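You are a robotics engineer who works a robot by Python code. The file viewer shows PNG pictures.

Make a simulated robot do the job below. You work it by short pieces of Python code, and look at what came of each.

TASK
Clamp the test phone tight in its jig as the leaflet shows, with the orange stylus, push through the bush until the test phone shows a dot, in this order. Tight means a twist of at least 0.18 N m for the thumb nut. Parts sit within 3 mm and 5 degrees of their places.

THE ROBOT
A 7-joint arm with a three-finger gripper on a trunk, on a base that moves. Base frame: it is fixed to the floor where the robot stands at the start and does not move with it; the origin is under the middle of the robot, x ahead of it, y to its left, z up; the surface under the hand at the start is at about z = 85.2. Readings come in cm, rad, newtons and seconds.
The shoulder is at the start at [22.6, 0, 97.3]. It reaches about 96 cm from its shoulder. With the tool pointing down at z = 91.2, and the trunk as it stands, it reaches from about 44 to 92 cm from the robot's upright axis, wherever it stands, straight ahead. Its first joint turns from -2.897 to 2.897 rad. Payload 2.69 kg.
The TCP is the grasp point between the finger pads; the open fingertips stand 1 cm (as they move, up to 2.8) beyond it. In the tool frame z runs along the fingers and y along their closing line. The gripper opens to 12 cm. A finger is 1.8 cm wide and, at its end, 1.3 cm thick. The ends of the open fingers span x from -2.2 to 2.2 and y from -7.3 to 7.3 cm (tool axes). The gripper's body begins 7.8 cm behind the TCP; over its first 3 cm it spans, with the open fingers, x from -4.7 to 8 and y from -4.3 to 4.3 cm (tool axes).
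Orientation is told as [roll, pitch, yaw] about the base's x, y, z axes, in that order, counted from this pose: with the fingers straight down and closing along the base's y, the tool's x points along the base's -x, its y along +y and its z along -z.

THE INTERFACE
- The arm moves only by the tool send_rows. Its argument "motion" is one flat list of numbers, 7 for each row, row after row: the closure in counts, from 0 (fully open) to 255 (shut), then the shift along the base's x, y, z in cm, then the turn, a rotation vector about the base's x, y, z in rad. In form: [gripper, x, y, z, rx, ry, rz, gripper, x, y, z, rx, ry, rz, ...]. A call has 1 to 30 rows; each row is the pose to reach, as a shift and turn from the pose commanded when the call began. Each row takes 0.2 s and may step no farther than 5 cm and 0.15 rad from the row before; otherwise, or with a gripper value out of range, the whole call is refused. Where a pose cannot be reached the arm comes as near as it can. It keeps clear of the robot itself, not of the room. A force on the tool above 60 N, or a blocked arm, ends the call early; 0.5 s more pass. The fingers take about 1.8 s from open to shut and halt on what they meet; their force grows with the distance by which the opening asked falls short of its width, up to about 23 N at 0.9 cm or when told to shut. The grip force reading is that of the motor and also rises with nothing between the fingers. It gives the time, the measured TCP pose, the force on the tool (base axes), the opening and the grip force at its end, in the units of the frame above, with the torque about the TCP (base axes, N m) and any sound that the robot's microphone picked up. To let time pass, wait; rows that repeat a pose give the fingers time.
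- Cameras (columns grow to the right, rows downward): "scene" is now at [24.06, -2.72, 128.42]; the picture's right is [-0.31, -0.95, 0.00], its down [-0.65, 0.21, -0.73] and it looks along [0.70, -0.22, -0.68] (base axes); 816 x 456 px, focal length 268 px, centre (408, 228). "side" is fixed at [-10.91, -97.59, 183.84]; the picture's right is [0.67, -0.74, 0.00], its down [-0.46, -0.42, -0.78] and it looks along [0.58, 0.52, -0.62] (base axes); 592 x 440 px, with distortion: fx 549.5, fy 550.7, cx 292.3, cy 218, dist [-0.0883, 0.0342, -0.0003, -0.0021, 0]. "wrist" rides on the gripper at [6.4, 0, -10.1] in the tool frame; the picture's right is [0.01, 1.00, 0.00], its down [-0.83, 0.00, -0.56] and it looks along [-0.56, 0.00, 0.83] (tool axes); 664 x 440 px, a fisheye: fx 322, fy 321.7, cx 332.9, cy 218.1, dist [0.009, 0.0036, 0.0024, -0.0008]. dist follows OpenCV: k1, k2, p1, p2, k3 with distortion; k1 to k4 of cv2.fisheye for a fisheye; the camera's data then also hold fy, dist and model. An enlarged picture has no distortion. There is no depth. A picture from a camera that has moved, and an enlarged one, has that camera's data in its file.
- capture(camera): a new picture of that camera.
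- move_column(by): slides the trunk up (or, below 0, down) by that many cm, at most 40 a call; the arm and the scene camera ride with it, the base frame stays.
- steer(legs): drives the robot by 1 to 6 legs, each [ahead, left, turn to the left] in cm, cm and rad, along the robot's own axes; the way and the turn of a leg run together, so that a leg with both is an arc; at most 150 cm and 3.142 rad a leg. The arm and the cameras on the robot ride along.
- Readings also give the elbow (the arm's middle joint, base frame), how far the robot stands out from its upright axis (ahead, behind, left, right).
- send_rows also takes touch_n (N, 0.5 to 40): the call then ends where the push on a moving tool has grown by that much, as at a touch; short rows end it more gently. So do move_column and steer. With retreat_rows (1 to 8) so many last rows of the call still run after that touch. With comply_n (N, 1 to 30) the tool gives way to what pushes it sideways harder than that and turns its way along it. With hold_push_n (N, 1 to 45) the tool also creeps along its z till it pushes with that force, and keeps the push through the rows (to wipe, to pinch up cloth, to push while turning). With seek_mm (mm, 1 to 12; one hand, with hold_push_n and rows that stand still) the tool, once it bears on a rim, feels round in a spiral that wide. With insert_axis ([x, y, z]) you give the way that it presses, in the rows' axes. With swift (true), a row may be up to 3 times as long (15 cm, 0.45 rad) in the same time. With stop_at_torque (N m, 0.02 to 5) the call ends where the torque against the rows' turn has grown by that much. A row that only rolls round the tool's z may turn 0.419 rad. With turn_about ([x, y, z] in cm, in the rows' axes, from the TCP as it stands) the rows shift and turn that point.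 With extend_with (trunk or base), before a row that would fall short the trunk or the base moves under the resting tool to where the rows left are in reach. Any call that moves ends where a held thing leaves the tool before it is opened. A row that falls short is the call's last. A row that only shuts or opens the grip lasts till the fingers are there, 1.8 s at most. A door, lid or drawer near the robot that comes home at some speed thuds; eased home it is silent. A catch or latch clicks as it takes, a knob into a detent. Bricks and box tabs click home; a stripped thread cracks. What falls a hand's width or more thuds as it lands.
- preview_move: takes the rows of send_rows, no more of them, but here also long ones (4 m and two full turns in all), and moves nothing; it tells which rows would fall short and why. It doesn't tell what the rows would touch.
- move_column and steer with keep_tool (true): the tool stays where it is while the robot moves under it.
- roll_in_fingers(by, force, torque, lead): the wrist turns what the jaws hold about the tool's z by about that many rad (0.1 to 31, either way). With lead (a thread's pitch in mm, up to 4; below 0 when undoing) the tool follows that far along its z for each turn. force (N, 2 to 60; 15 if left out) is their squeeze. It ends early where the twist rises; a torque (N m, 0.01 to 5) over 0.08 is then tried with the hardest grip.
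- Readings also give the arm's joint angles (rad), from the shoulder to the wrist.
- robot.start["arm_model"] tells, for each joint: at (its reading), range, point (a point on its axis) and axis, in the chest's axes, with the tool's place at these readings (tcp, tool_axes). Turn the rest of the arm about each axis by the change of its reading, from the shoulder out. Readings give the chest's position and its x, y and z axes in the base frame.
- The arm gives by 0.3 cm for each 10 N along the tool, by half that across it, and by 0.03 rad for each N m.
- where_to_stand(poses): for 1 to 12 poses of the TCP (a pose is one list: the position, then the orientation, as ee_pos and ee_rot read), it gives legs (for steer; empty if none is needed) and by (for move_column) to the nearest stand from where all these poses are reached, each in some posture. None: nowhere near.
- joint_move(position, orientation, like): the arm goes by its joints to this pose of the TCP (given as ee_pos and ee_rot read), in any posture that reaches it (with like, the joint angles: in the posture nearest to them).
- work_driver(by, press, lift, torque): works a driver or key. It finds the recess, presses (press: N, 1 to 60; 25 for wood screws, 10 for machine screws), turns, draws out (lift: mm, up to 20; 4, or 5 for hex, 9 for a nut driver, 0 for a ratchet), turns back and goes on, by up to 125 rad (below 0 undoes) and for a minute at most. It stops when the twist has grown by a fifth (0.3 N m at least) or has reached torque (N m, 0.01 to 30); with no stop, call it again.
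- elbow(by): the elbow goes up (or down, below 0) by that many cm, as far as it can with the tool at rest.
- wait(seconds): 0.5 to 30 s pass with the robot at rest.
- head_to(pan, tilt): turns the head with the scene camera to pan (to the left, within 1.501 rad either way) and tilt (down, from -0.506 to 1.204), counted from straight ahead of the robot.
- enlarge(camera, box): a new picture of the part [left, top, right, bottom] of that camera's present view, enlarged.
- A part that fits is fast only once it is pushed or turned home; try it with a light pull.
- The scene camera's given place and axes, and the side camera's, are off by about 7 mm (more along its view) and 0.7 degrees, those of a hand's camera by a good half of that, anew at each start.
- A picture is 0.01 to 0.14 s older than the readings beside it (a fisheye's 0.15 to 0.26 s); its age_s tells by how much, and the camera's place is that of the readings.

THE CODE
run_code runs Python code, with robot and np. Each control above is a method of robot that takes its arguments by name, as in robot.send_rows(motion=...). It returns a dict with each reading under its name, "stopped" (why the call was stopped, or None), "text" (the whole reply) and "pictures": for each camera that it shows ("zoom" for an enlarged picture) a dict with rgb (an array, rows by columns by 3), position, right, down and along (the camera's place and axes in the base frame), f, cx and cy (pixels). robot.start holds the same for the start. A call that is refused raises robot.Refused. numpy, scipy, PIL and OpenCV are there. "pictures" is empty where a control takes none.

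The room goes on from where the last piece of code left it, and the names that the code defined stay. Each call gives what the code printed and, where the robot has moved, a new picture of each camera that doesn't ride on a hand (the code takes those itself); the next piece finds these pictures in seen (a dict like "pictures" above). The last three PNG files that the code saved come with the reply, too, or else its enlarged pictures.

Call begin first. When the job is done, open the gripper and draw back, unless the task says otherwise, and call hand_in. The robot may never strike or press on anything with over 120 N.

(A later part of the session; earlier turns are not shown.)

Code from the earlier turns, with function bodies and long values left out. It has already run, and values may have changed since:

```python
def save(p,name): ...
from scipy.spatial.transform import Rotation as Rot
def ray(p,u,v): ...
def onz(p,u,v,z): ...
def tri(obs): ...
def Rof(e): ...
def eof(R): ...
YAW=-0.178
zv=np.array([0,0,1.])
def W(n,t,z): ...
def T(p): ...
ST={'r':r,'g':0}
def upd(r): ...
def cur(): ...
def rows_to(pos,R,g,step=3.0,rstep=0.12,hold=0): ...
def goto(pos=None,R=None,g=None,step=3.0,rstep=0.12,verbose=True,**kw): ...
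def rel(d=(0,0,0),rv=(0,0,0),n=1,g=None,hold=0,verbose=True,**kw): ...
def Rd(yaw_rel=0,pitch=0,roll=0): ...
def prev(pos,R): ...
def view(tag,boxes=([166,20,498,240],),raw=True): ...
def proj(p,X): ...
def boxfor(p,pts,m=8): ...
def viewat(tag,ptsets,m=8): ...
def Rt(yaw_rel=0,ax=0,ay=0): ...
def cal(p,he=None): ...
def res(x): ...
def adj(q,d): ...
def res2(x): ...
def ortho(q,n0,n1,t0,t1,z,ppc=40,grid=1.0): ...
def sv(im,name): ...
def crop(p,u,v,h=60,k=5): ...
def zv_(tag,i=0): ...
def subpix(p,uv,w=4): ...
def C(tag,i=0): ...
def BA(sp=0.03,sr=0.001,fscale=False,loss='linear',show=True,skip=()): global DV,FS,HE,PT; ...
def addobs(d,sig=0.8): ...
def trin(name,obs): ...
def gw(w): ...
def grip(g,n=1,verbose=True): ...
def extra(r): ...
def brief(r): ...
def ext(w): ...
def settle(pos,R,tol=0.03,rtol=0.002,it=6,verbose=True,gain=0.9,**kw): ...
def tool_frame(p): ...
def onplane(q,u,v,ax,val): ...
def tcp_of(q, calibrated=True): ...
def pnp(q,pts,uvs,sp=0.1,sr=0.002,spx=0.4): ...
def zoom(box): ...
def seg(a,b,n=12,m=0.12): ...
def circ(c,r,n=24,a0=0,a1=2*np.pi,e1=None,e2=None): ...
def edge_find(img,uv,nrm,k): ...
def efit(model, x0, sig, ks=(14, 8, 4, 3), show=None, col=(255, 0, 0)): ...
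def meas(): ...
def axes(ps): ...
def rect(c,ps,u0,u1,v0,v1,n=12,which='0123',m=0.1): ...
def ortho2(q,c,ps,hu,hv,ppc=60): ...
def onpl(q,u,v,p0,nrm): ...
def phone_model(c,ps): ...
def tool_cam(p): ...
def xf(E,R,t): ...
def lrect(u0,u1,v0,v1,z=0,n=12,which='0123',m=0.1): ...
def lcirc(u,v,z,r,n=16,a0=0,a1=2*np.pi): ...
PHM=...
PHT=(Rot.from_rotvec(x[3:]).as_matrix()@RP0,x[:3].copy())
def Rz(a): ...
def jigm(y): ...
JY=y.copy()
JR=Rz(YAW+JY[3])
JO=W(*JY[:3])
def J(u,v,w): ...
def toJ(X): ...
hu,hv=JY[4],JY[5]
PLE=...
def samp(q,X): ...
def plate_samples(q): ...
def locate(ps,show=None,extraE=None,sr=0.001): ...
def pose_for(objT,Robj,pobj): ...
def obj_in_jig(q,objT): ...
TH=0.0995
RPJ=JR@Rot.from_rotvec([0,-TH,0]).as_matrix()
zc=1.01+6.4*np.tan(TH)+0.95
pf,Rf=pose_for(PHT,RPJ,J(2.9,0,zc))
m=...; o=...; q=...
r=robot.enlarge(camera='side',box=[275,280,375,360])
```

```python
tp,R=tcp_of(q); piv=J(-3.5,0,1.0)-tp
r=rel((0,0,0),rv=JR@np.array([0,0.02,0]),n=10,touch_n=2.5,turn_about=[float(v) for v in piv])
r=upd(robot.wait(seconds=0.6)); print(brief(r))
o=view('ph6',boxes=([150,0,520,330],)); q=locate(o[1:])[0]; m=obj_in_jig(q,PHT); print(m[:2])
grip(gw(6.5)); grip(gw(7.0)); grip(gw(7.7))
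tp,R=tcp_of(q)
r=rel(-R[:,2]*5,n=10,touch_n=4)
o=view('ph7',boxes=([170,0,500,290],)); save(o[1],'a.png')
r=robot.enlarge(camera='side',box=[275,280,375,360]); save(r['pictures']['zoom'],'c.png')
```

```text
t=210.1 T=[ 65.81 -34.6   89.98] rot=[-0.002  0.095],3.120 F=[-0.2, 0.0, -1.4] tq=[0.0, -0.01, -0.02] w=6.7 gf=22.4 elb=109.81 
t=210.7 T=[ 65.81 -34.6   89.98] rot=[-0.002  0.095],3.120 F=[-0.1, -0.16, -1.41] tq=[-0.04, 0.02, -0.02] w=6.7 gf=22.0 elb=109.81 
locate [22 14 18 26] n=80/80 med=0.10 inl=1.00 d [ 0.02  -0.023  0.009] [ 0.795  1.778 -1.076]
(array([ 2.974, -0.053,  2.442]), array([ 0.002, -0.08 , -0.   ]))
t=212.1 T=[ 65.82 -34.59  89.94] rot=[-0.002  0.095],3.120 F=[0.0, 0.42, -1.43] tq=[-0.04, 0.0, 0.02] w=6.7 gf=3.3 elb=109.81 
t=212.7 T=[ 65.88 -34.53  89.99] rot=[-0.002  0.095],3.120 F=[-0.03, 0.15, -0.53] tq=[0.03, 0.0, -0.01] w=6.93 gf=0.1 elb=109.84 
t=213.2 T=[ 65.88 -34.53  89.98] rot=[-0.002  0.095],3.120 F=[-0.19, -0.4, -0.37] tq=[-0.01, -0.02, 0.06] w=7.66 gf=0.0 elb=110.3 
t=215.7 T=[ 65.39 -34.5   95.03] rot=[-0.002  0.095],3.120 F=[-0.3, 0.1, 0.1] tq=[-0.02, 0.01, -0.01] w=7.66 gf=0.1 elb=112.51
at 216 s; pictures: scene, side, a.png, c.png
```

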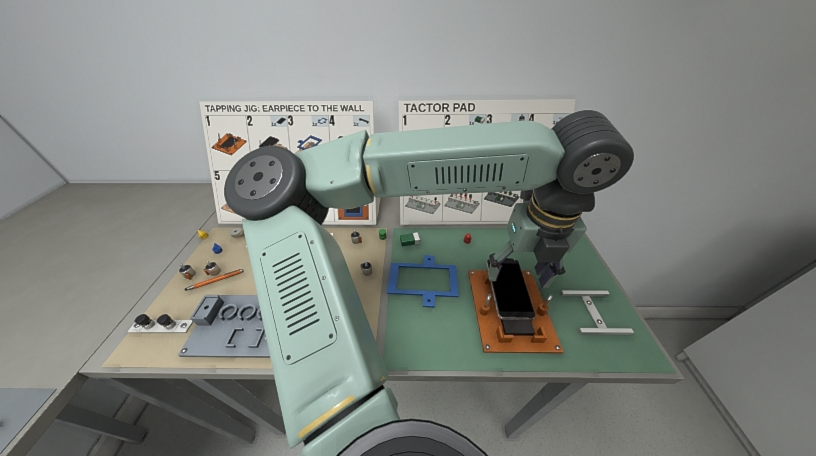

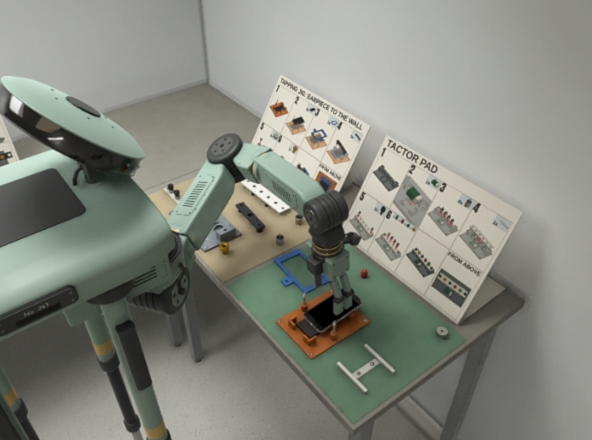

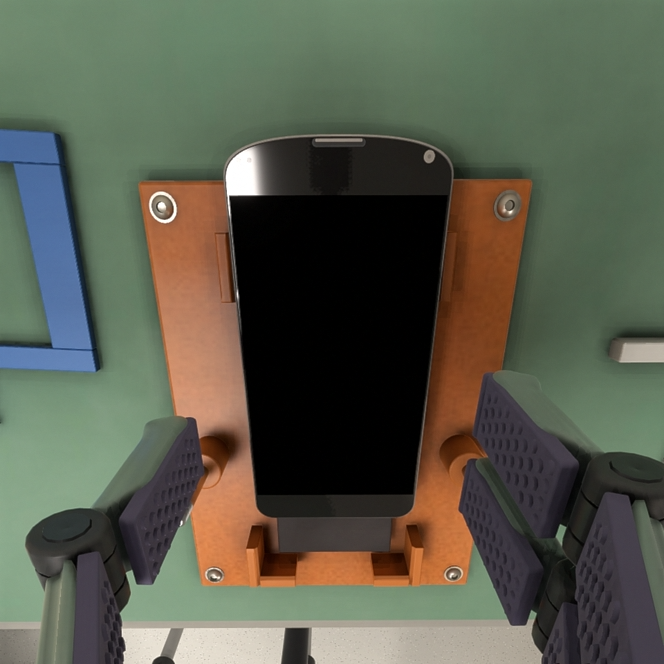

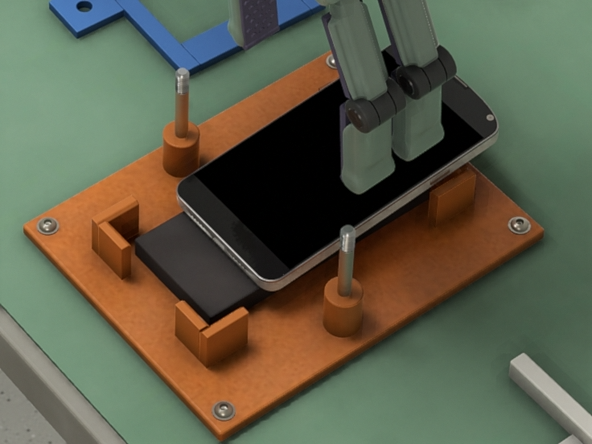

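```python
def fit_phone(q,x0,show=None,M=None):
    M=PHM if M is None else M
    x,info=efit(lambda x:[(q,xf(M,JR@Rot.from_rotvec(x[3:]).as_matrix(),J(*x[:3])))],x0,[0.2,0.1,0.1,0.005,0.02,0.01],ks=(8,4,2),show=show); print('phone',x,info); return x
q=locate([zv_('ph7')])[0]; x=fit_phone(q,[2.97,0,2.44,0,-0.08,0])
JY_=JY[3]
goto(W(70,-34.6,99),Rd(np.pi*0.9),g=gw(4))
goto(J(12,0,0)*[1,1,0]+zv*96,Rd(np.pi/2+JY_),g=255)
r=goto(J(12,0,0)*[1,1,0]+zv*90.5,Rd(np.pi/2+JY_),step=0.5,touch_n=4)
o=view('pu0',boxes=([250,20,640,300],)); q=locate(o[1:])[0]; x=fit_phone(q,x,'a.png'); tp,R=tcp_of(q); print(toJ(tp),tp[2],eof(R)-[0,0,YAW+JY_+np.pi/2])
r=robot.enlarge(camera='side',box=[275,280,375,360]); save(r['pictures']['zoom'],'c.png')
```

```text
locate [40 15 19 27] n=101/101 med=0.12 inl=0.82 d [-0.04   0.019  0.044] [ 0.15  -0.329 -0.222]
phone [ 2.989 -0.025  2.201  0.001 -0.057 -0.01 ] n=76/76 med=0.43 inl=0.92
t=217.6 T=[ 69.88 -34.62  98.8 ] rot=[ 0.009 -0.004],2.825 F=[0.4, 0.3, 0.5] tq=[0.03, -0.03, 0.01] w=3.97 gf=0.1 elb=112.73 
t=220.3 T=[ 75.82 -34.87  96.23] rot=[-0.006  0.003],1.556 F=[0.0, -0.2, 0.3] tq=[0.03, -0.03, -0.03] w=0.02 gf=18.6 elb=111.45 
t=223.2 T=[ 75.65 -34.64  90.34] rot=[0.002 0.002],1.558 F=[-0.6, -0.8, 0.3] tq=[-0.04, 0.01, 0.0] w=0.02 gf=18.8 elb=108.25 
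locate [18 13 40 23] n=94/94 med=0.13 inl=0.88 d [-0.061 -0.161  0.012] [ 4.113 -1.052 -0.796]
phone [ 2.89   0.091  2.334 -0.006 -0.078  0.001] n=73/76 med=0.33 inl=0.86
[11.849 -0.007  4.449] 90.4179913772653 [ 0.002 -0.002  0.005]
at 224 s; pictures: scene, side, a.png, c.png
```

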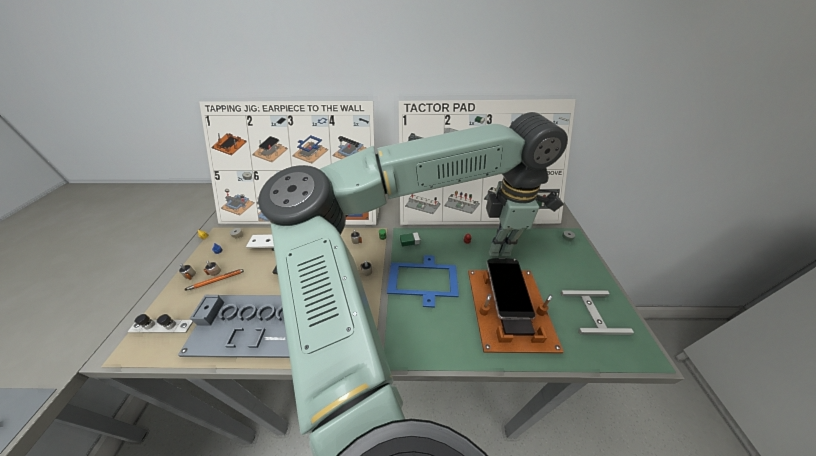

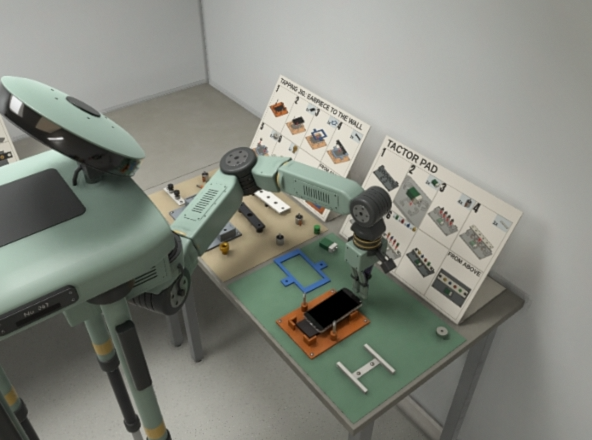

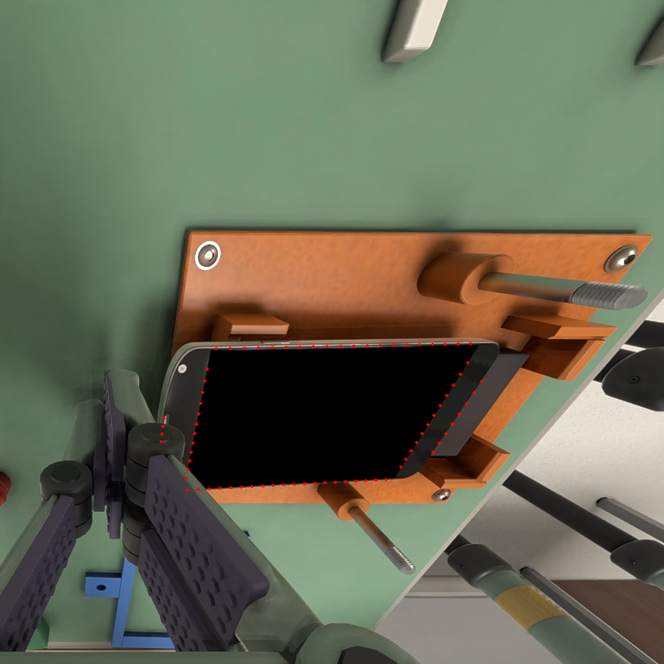

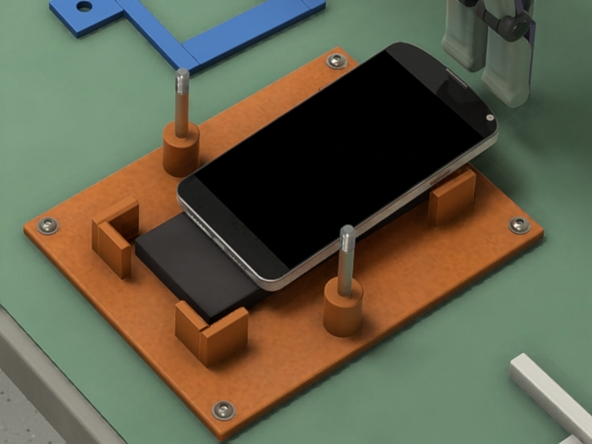

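```python
ju,jv=JR[:,0],JR[:,1]
r=rel(-2.2*ju,n=22,touch_n=5)
o=view('pu1',boxes=([250,20,640,300],)); q=locate(o[1:])[0]; x=fit_phone(q,x+[-1.25,0,-0.05,0,0,0],'a.png'); tp,R=tcp_of(q); print(toJ(tp),tp[2],brief(ST['r']))
r=robot.enlarge(camera='scene',box=[465,265,565,355]); save(r['pictures']['zoom'],'b.png')
r=robot.enlarge(camera='side',box=[275,280,375,360]); save(r['pictures']['zoom'],'c.png')
```

```text
t=228.8 T=[ 73.52 -34.74  90.52] rot=[-0.001  0.002],1.561 F=[0.4, -0.8, -0.1] tq=[0.01, 0.0, -0.02] w=0.02 gf=18.4 elb=109.09 
locate [14 16 40 19] n=89/89 med=0.17 inl=1.00 d [-0.086 -0.059  0.011] [ 0.383 -4.342 -2.539]
phone [ 1.691  0.094  2.307 -0.009 -0.067  0.012] n=69/76 med=0.14 inl=0.83
[ 9.612 -0.018  4.563] 90.53229283599808 t=229.6 T=[ 73.51 -34.74  90.51] rot=[0.001 0.002],1.561 F=[0.68, -0.19, 0.53] tq=[0.01, 0.0, -0.01] w=0.02 gf=18.8 elb=109.09
at 230 s; pictures: scene, side, a.png, b.png, c.png
```

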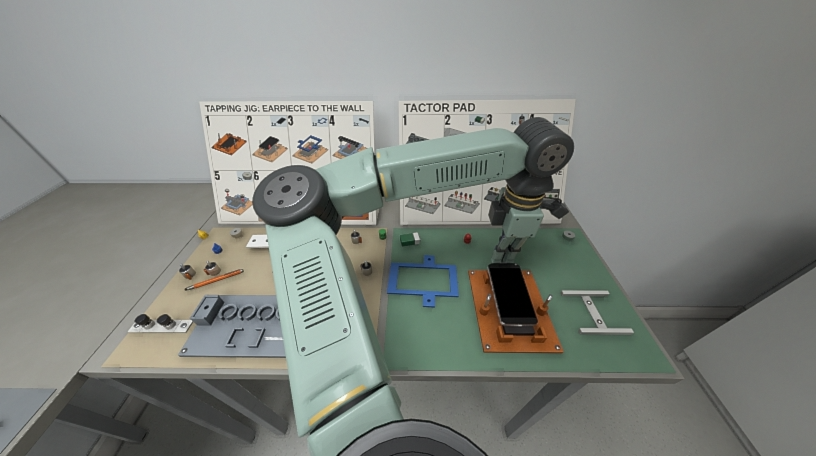

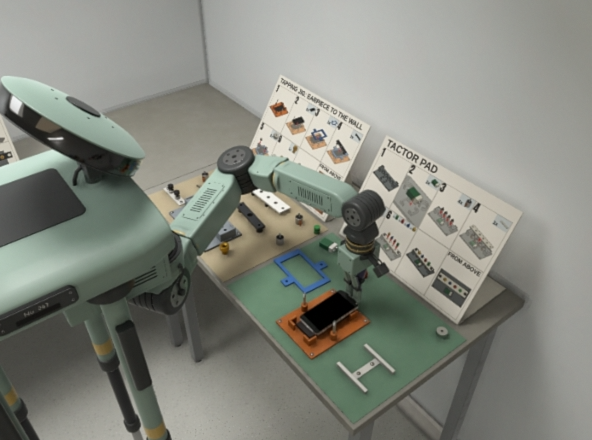

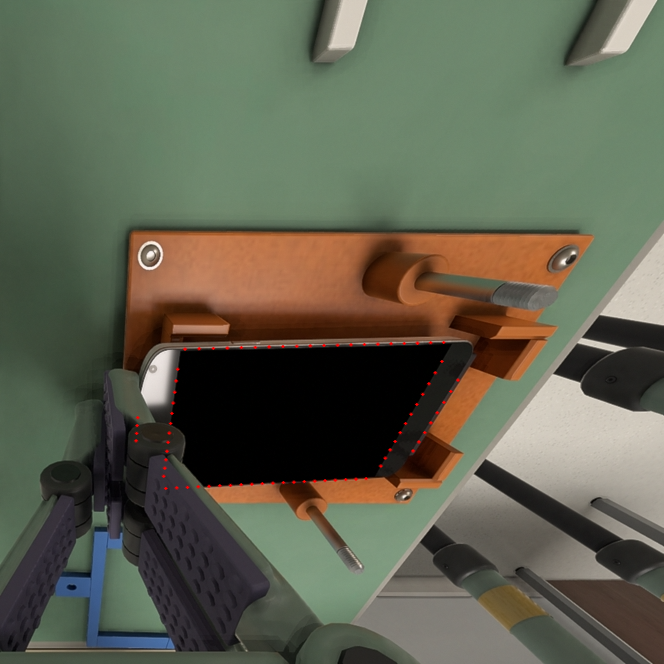

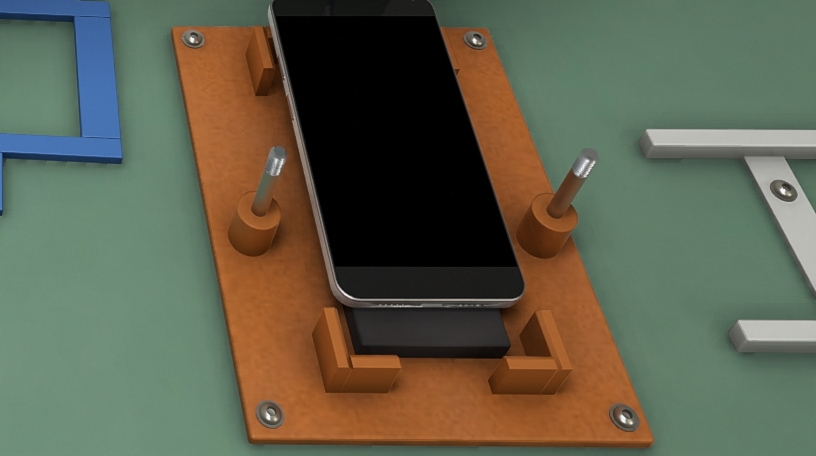

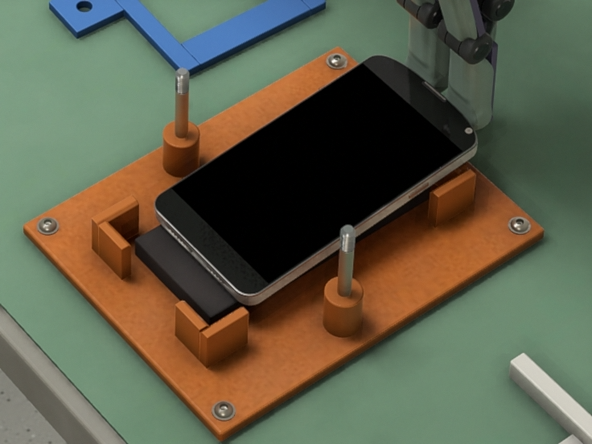

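```python
r=rel(-1.2*ju,n=16,touch_n=4)
o=view('pu2',boxes=([250,20,640,300],)); q=locate(o[1:])[0]; tp,R=tcp_of(q); x[0]=toJ(tp)[0]-7.92; x=fit_phone(q,x,'a.png'); print(toJ(tp),tp[2],brief(ST['r']))
r=robot.enlarge(camera='scene',box=[465,265,565,355]); save(r['pictures']['zoom'],'b.png')
r=robot.enlarge(camera='side',box=[275,280,375,360]); save(r['pictures']['zoom'],'c.png')
```

```text
t=233.0 T=[ 72.24 -34.62  90.47] rot=[0.001 0.002],1.561 F=[0.6, -0.2, 0.4] tq=[-0.01, 0.0, -0.01] w=0.02 gf=19.2 elb=108.72 
locate [20 20 39 18] n=97/97 med=0.14 inl=0.99 d [-0.019 -0.013  0.009] [ 3.287 -4.107 -2.05 ]
phone [ 0.562  0.075  2.274 -0.009 -0.063  0.01 ] n=67/76 med=0.16 inl=0.96
[ 8.467 -0.025  4.46 ] 90.42926954681316 t=233.8 T=[ 72.23 -34.63  90.47] rot=[0.001 0.001],1.558 F=[0.26, -0.08, 0.06] tq=[0.03, -0.02, 0.0] w=0.02 gf=19.0 elb=108.95
at 234 s; pictures: scene, side, a.png, b.png, c.png
```

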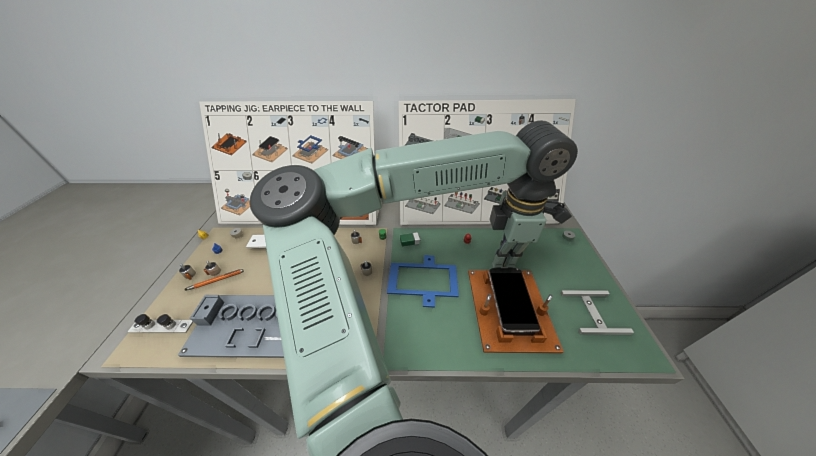

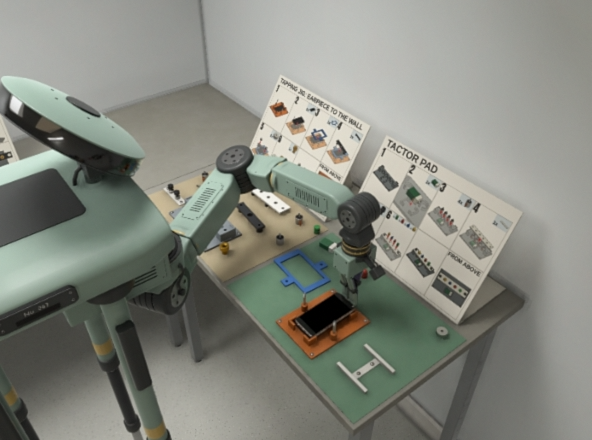

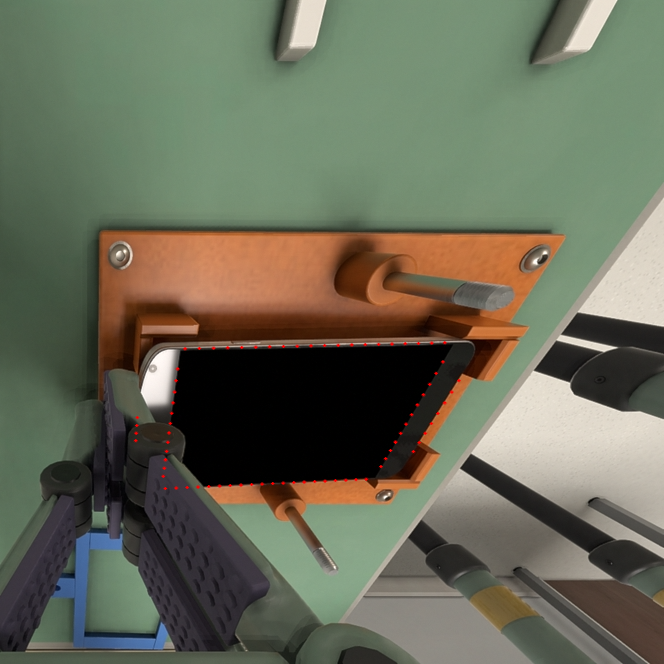

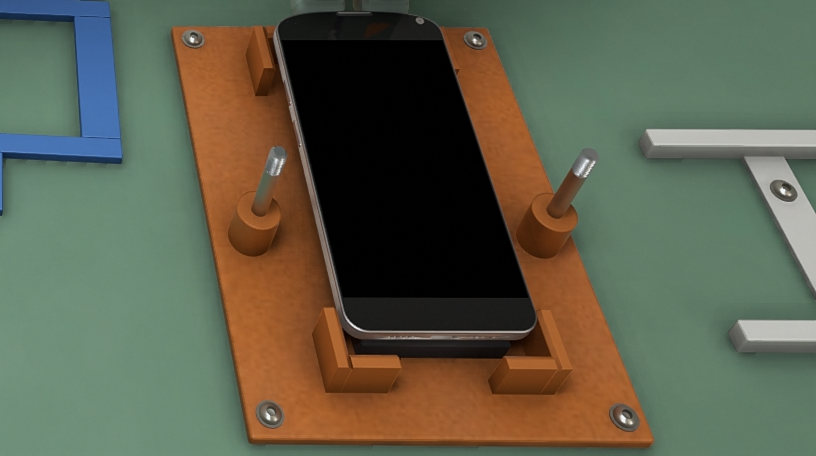

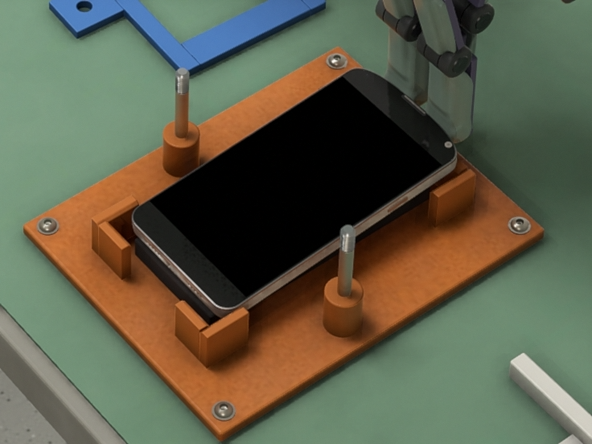

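```python
r=rel(-0.6*ju,n=14,touch_n=3.5)
o=view('pu3',boxes=([250,20,640,300],)); q=locate(o[1:])[0]; tp,R=tcp_of(q); save(o[1],'a.png'); print(toJ(tp),tp[2],brief(ST['r']))
r=robot.enlarge(camera='scene',box=[465,265,565,355]); save(r['pictures']['zoom'],'b.png')
r=robot.enlarge(camera='side',box=[275,280,375,360]); save(r['pictures']['zoom'],'c.png')
```

```text
t=236.9 T=[ 71.51 -34.64  90.41] rot=[0.001 0.001],1.558 F=[0.3, 1.0, 0.3] tq=[0.01, 0.01, -0.01] w=0.02 gf=18.5 elb=108.95 
locate [ 9 20 38 17] n=84/84 med=0.14 inl=0.98 d [0.015 0.081 0.01 ] [ 1.03  -0.204 -1.065]
[ 7.884 -0.033  4.446] 90.41458809137364 t=237.7 T=[ 71.51 -34.64  90.41] rot=[0.001 0.001],1.558 F=[-0.36, 0.08, 0.27] tq=[-0.01, 0.0, 0.01] w=0.02 gf=18.8 elb=108.95
at 238 s; pictures: scene, side, a.png, b.png, c.png
```

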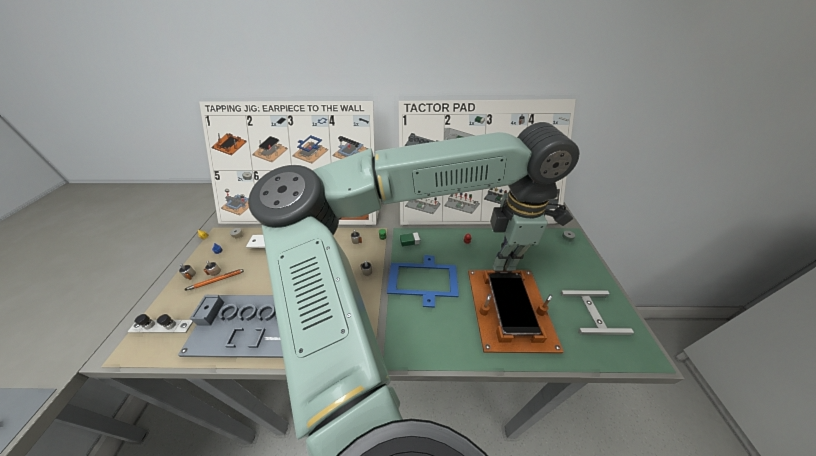

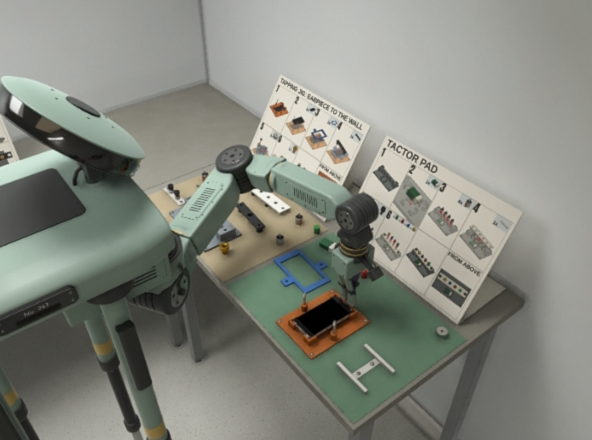

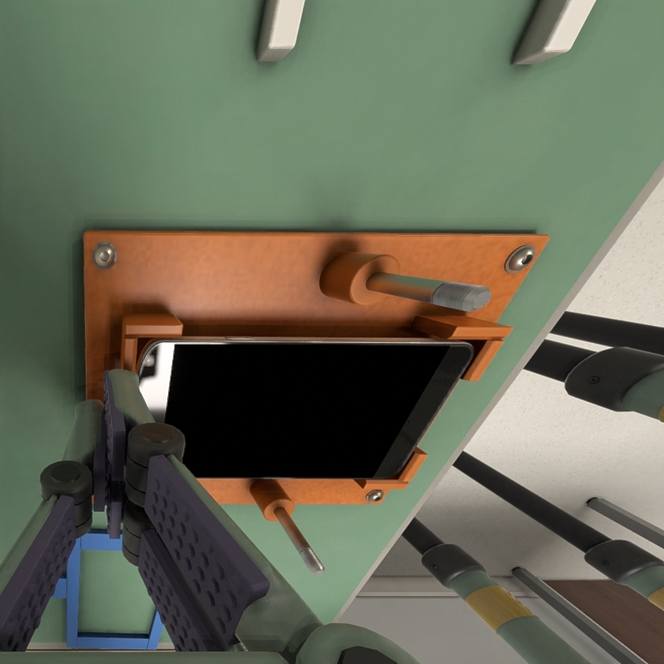

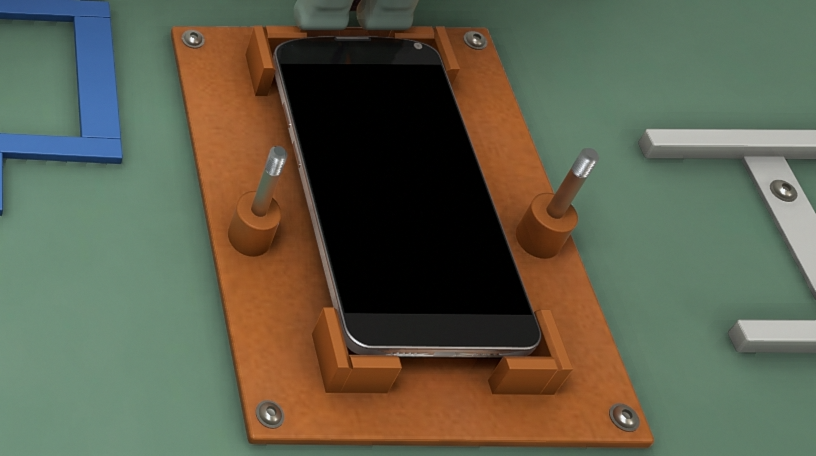

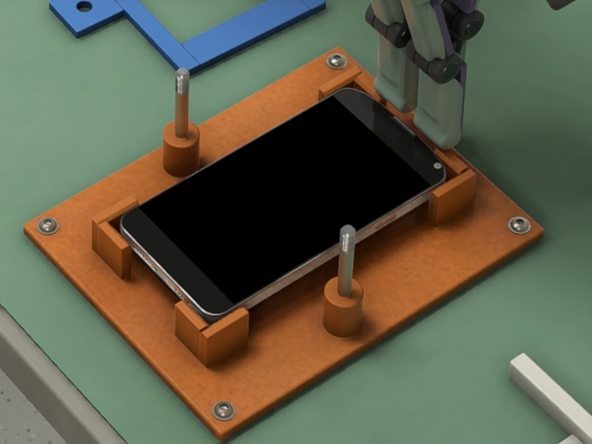

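```python
rel(0.5*ju+0.5*zv,n=2)
goto(J(8,0,0)*[1,1,0]+zv*97,Rd(np.pi/2+JY_),g=gw(2))
goto(J(2.5,0,0)*[1,1,0]+zv*96,Rd(JY_),g=gw(8.4))
o=view('ps0',boxes=([190,0,480,260],)); q=locate(o[1:])[0]; x=fit_phone(q,[0,0,2.0,0,0,0],'a.png'); tp,R=tcp_of(q); print(toJ(tp),tp[2],eof(R)-[0,0,YAW+JY_])
PHJ=x.copy()
d=J(2.5,x[1],0)-tp; d[2]=91.3-tp[2]
r=rel(d,rv=Rot.from_matrix(Rd(JY_)@R.T).as_rotvec(),n=10,touch_n=4)
o=view('ps1',boxes=([150,0,520,300],)); q=locate(o[1:])[0]; x=fit_phone(q,x,'b.png'); tp,R=tcp_of(q); print(toJ(tp),tp[2],eof(R)-[0,0,YAW+JY_])
```

```text
t=238.4 T=[ 72.11 -34.6   90.87] rot=[0.001 0.002],1.560 F=[-0.5, 0.1, -0.5] tq=[-0.02, -0.02, -0.01] w=0.02 gf=18.6 elb=109.07 
t=239.5 T=[ 71.56 -34.8   97.06] rot=[-0.001 -0.004],1.550 F=[0.2, 0.3, -0.6] tq=[0.0, 0.03, -0.03] w=1.99 gf=0.1 elb=112.25 
t=242.7 T=[ 66.21 -34.52  96.06] rot=[ 0.    -0.002],-0.021 F=[0.1, 0.4, 0.1] tq=[0.01, 0.04, -0.01] w=8.46 gf=0.1 elb=111.47 
locate [ 0 36 28 33] n=97/97 med=0.08 inl=0.99 d [-0.045 -0.182 -0.041] [ 0.006  0.045 -0.749]
phone [ 0.104  0.003  1.753 -0.002 -0.038  0.001] n=76/76 med=0.47 inl=0.87
[ 2.519 -0.109 10.046] 96.01500357500969 [ 0.003  0.001 -0.001]
t=245.9 T=[ 66.28 -34.57  91.33] rot=[-0.001 -0.001],-0.020 F=[-0.1, 0.2, -0.1] tq=[-0.01, 0.01, 0.01] w=8.46 gf=0.0 elb=109.08 
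locate [ 0 37 23 21] n=80/81 med=0.15 inl=0.86 d [-0.114  0.022  0.097] [ 0.158 -0.02  -1.191]
phone [ 0.104  0.007  1.781 -0.003 -0.032  0.002] n=76/76 med=0.50 inl=0.78
[2.512 0.042 5.367] 91.33605187164221 [ 0.001  0.    -0.   ]
at 247 s; pictures: scene, side, a.png, b.png
```

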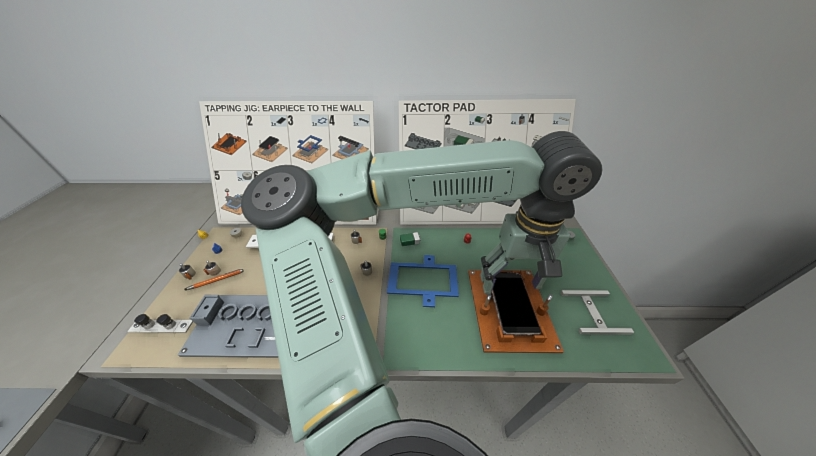

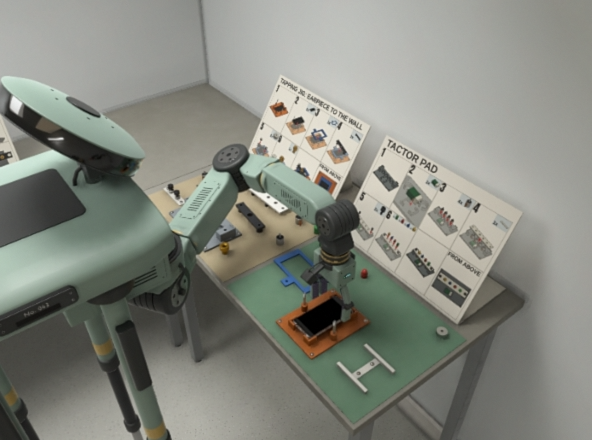

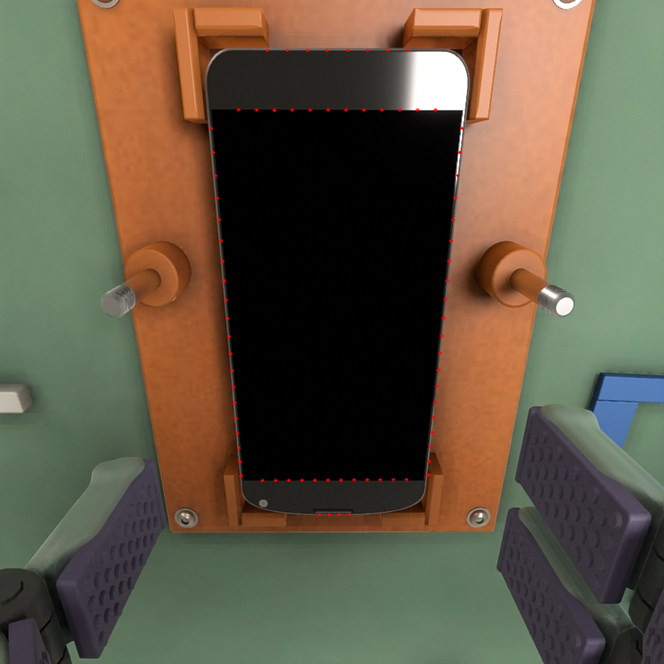

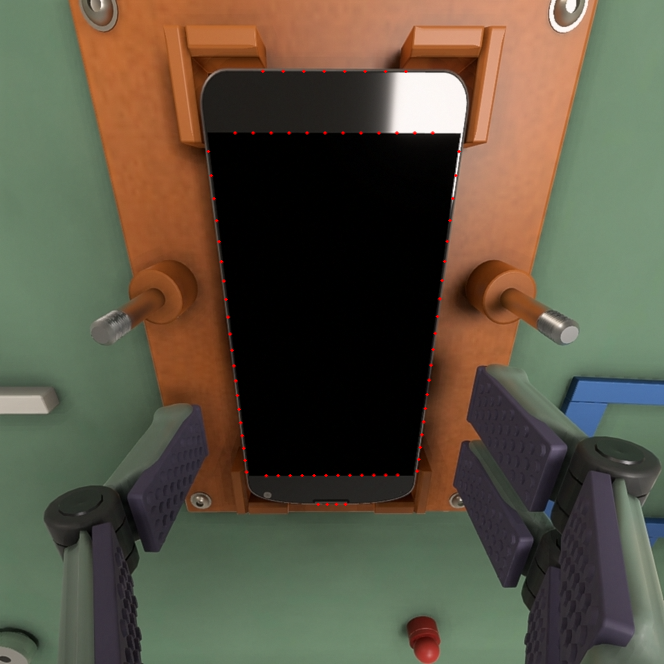

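```python
r=rel(W(0,0,-2.3),n=12,touch_n=4)
if not r['stopped']:
    o=view('ps2',boxes=([150,0,520,300],)); q=locate(o[1:])[0]; tp,R=tcp_of(q); print(toJ(tp),tp[2]); save(o[1],'b.png')
    g=ST['g']; mot=[]
    steps=[0.2,0.4,0.55]+list(np.arange(0.6,1.26,0.04))
    for s_ in steps: mot+=[g]+list(s_*jv)+[0,0,0]
    for s_ in (steps[-1]-0.4,steps[-1]-0.8): mot+=[g]+list(s_*jv)+[0,0,0]
    r=upd(robot.send_rows(motion=[float(v) for v in mot],touch_n=3.5,retreat_rows=2)); print(brief(r))
    o=view('ps3',boxes=([150,0,520,300],)); save(o[1],'a.png'); print(brief(ST['r']))
```

```text
t=249.5 T=[ 66.34 -34.43  89.05] rot=[-0.001 -0.001],-0.020 F=[0.7, 0.9, 0.5] tq=[0.02, -0.01, 0.02] w=8.46 gf=0.1 elb=108.12 
locate [ 0 19 22 18] n=57/59 med=0.10 inl=0.82 d [ 0.271 -0.038  0.034] [-0.099 -0.211 -0.117]
[2.793 0.072 3.093] 89.06195590008845
t=255.7 T=[ 66.25 -34.37  89.01] rot=[ 0.    -0.001],-0.020 F=[0.8, 0.1, -0.2] tq=[0.01, -0.01, 0.01] w=8.46 gf=0.0 elb=108.22 a touch in row 20; it went on from row 21 | heard: click
t=256.5 T=[ 66.23 -34.39  89.02] rot=[ 0.    -0.001],-0.020 F=[-0.08, 0.11, -0.09] tq=[-0.02, 0.02, -0.02] w=8.46 gf=0.0 elb=108.22
at 256 s; pictures: scene, side, b.png, a.png
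```

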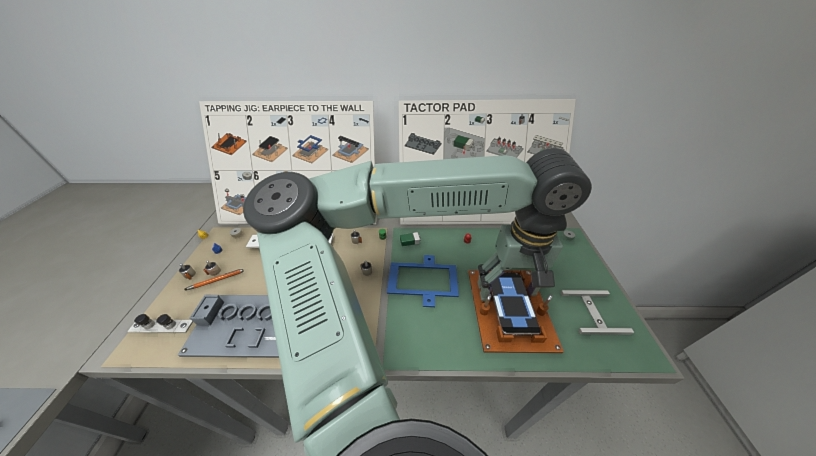

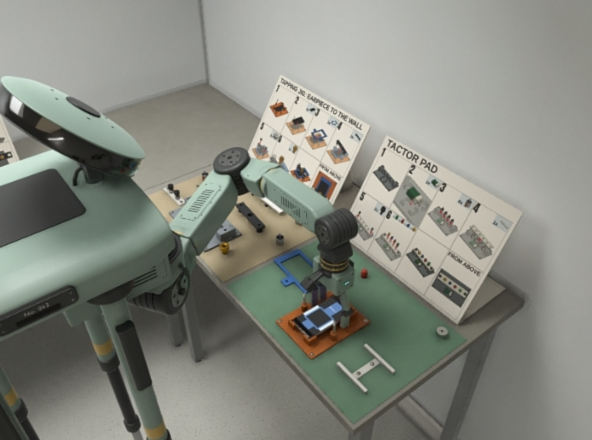

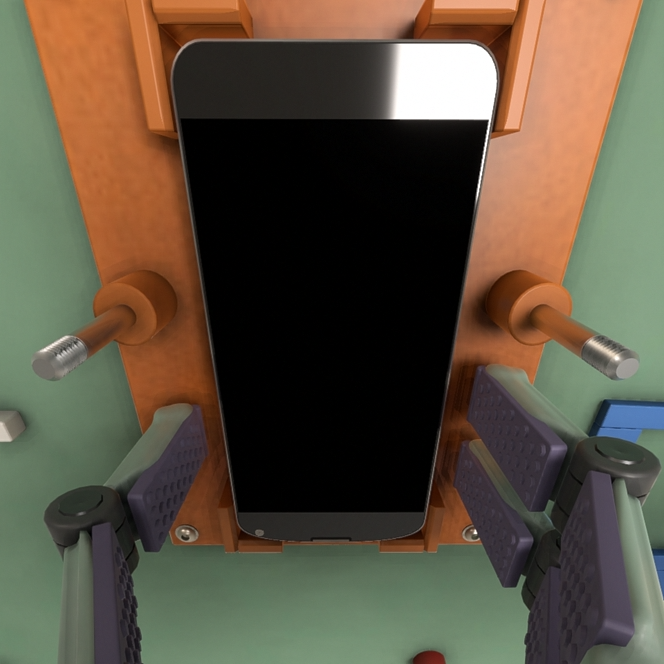

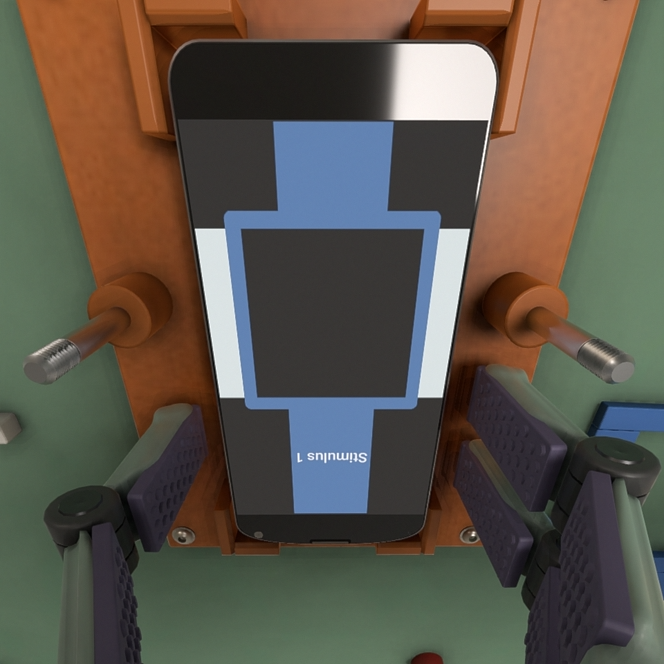

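```python
r=rel(W(0,0,7.5),n=10,touch_n=5)
JIG=[J(u,v,0) for u in (-9,9) for v in (-7,7)]
goto(J(-0.5,0,0)*[1,1,0]+zv*97,Rd(JY_)); o1=viewat('ps4',[JIG],m=6)
goto(J(0,1,0)*[1,1,0]+zv*97,Rd(JY_+np.pi/2),g=0); o2=viewat('ps5',[JIG],m=6)
# lit pattern in the phone frame
PHL=np.vstack([lrect(-3.44,0.83,-2.14,2.14),lrect(-3.8,1.21,-2.5,2.5,which='23'),lrect(1.21,5.15,-1.25,1.25,which='123'),lrect(-5.39,-3.8,-1.25,1.25,which='023',n=6)])
q1=locate(o1[1:])[0]; q2=locate(o2[1:])[0]
x,info=efit(lambda x:[(q,xf(PHL,JR@Rot.from_rotvec(x[3:]).as_matrix(),J(*x[:3]))) for q in (q1,q2)],[0,0.08,1.95,0,0,0],[0.2,0.2,0.2,0.02,0.03,0.02],ks=(8,4,2),show='a.png'); print(x,info); PHJ=x.copy()
```

```text
t=259.9 T=[ 66.25 -34.3   96.53] rot=[ 0.    -0.001],-0.020 F=[-0.6, 0.4, -0.5] tq=[-0.02, 0.0, 0.0] w=8.46 gf=0.0 elb=111.6 
t=260.7 T=[ 63.06 -34.6   96.96] rot=[ 0.003 -0.004],-0.017 F=[0.3, 0.1, -0.2] tq=[-0.01, -0.04, 0.03] w=8.46 gf=0.1 elb=112.6 
t=264.7 T=[ 63.67 -33.64  97.08] rot=[-0.005  0.001],1.562 F=[-0.5, 0.5, -0.1] tq=[0.01, -0.03, 0.01] w=12.0 gf=0.1 elb=116.25 
locate [40 38 36 35] n=149/149 med=0.07 inl=0.99 d [-0.056 -0.015 -0.005] [-0.033 -1.57  -0.272]
locate [37 40 36 37] n=150/150 med=0.09 inl=1.00 d [0.09  0.106 0.097] [ 2.085  0.259 -0.466]
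[ 0.103  0.089  2.016 -0.013  0.002  0.   ] n=252/252 med=0.17 inl=1.00
at 266 s; pictures: scene, side, a.png
```

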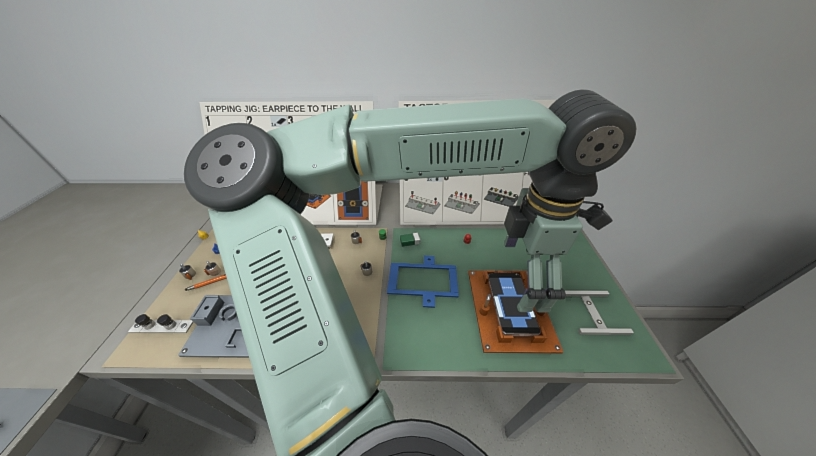

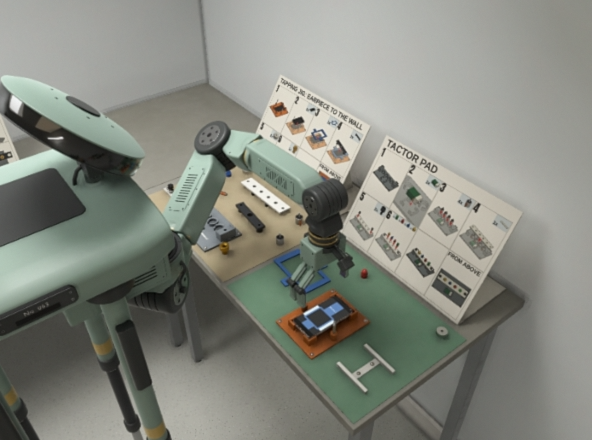

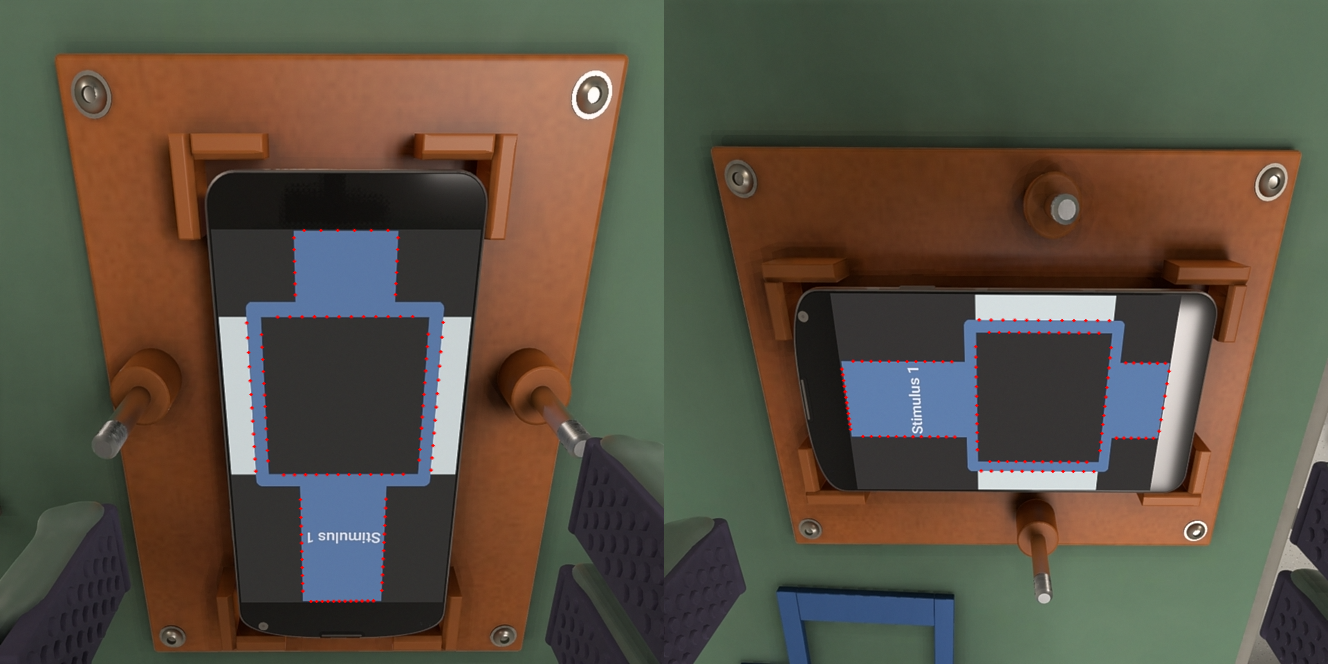

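```python
def frm(y):
    L,Wd,i0,i1,iv,uh,vh,rh,eh,ev=y
    return np.vstack([lrect(-L,L,-Wd,Wd,which='01',n=12),lrect(uh+eh,L,-Wd,Wd,which='23',n=10),lrect(-L,uh-eh,-Wd,Wd,which='23',n=6),lrect(i0,i1,-iv,iv,n=12),
      lcirc(uh,vh,0,rh,16),lcirc(uh,-vh,0,rh,16),lrect(uh-eh,uh+eh,Wd,ev,which='013',n=5),lrect(uh-eh,uh+eh,-ev,-Wd,which='012',n=5)])
y0=[70.513,-17.861,85.85,1.504,7.315,4.0,-5.77,5.5,3.1,-1.35,5.41,0.37,1.2,6.55]
y,info=efit(lambda y:[(C(t),xf(frm(y[4:]),Rz(YAW+y[3]),W(*y[:3]))) for t in ('f0','f90','f180')],y0,[0.1]*3+[0.01]+[0.1]*10,ks=(6,4,2)); print(y,info)
FY=y.copy(); FRMM=frm(FY[4:])
fa,fb=axes(FY[3]); G=W(FY[0],FY[1],0)+2.7*fa
goto(W(68,-24,98),Rd(FY[3]),g=gw(9.4))
goto(G+zv*94,Rd(FY[3]))
goto(G+zv*89.6,Rd(FY[3]),step=1)
o=view('fg0',boxes=([150,0,520,300],)); q=cal(o[1])
x,info=efit(lambda x:[(q,xf(FRMM,Rz(YAW+x[3]),W(*x[:3])))],FY[:4],[0.2,0.2,0.1,0.01],ks=(8,4,2),show='a.png'); print(x,info)
tp,R=tcp_of(q); d=tp-W(*x[:3]); fa,fb=axes(x[3]); print(d@fa,d@fb,tp[2],d[2],eof(R)-[0,0,YAW+x[3]])
```

```text
[ 70.52  -17.872  85.844   1.505   7.314   3.998  -5.766   5.514   3.136  -1.335   5.427   0.371   1.186   6.612] n=498/498 med=0.28 inl=0.99
t=266.8 T=[ 67.71 -23.76  98.04] rot=[-0.002  0.003],1.505 F=[0.1, -0.1, -0.3] tq=[0.0, -0.04, 0.0] w=9.39 gf=0.1 elb=113.01 
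t=268.0 T=[ 70.91 -15.28  93.99] rot=[-0.002  0.003],1.505 F=[0.1, 0.6, 0.6] tq=[0.04, 0.0, 0.02] w=9.39 gf=0.1 elb=109.52 
t=269.6 T=[ 70.76 -15.35  89.45] rot=[0.005 0.001],1.504 F=[0.3, 0.6, 0.4] tq=[-0.03, 0.04, -0.01] w=9.39 gf=0.1 elb=107.37 
[ 70.423 -17.613  86.342   1.513] n=33/166 med=0.34 inl=0.70
2.330857763957029 -0.05157834431012706 89.46940677147302 3.1270651133084897 [ 0.006  0.    -0.009]
at 270 s; pictures: scene, side, a.png
```

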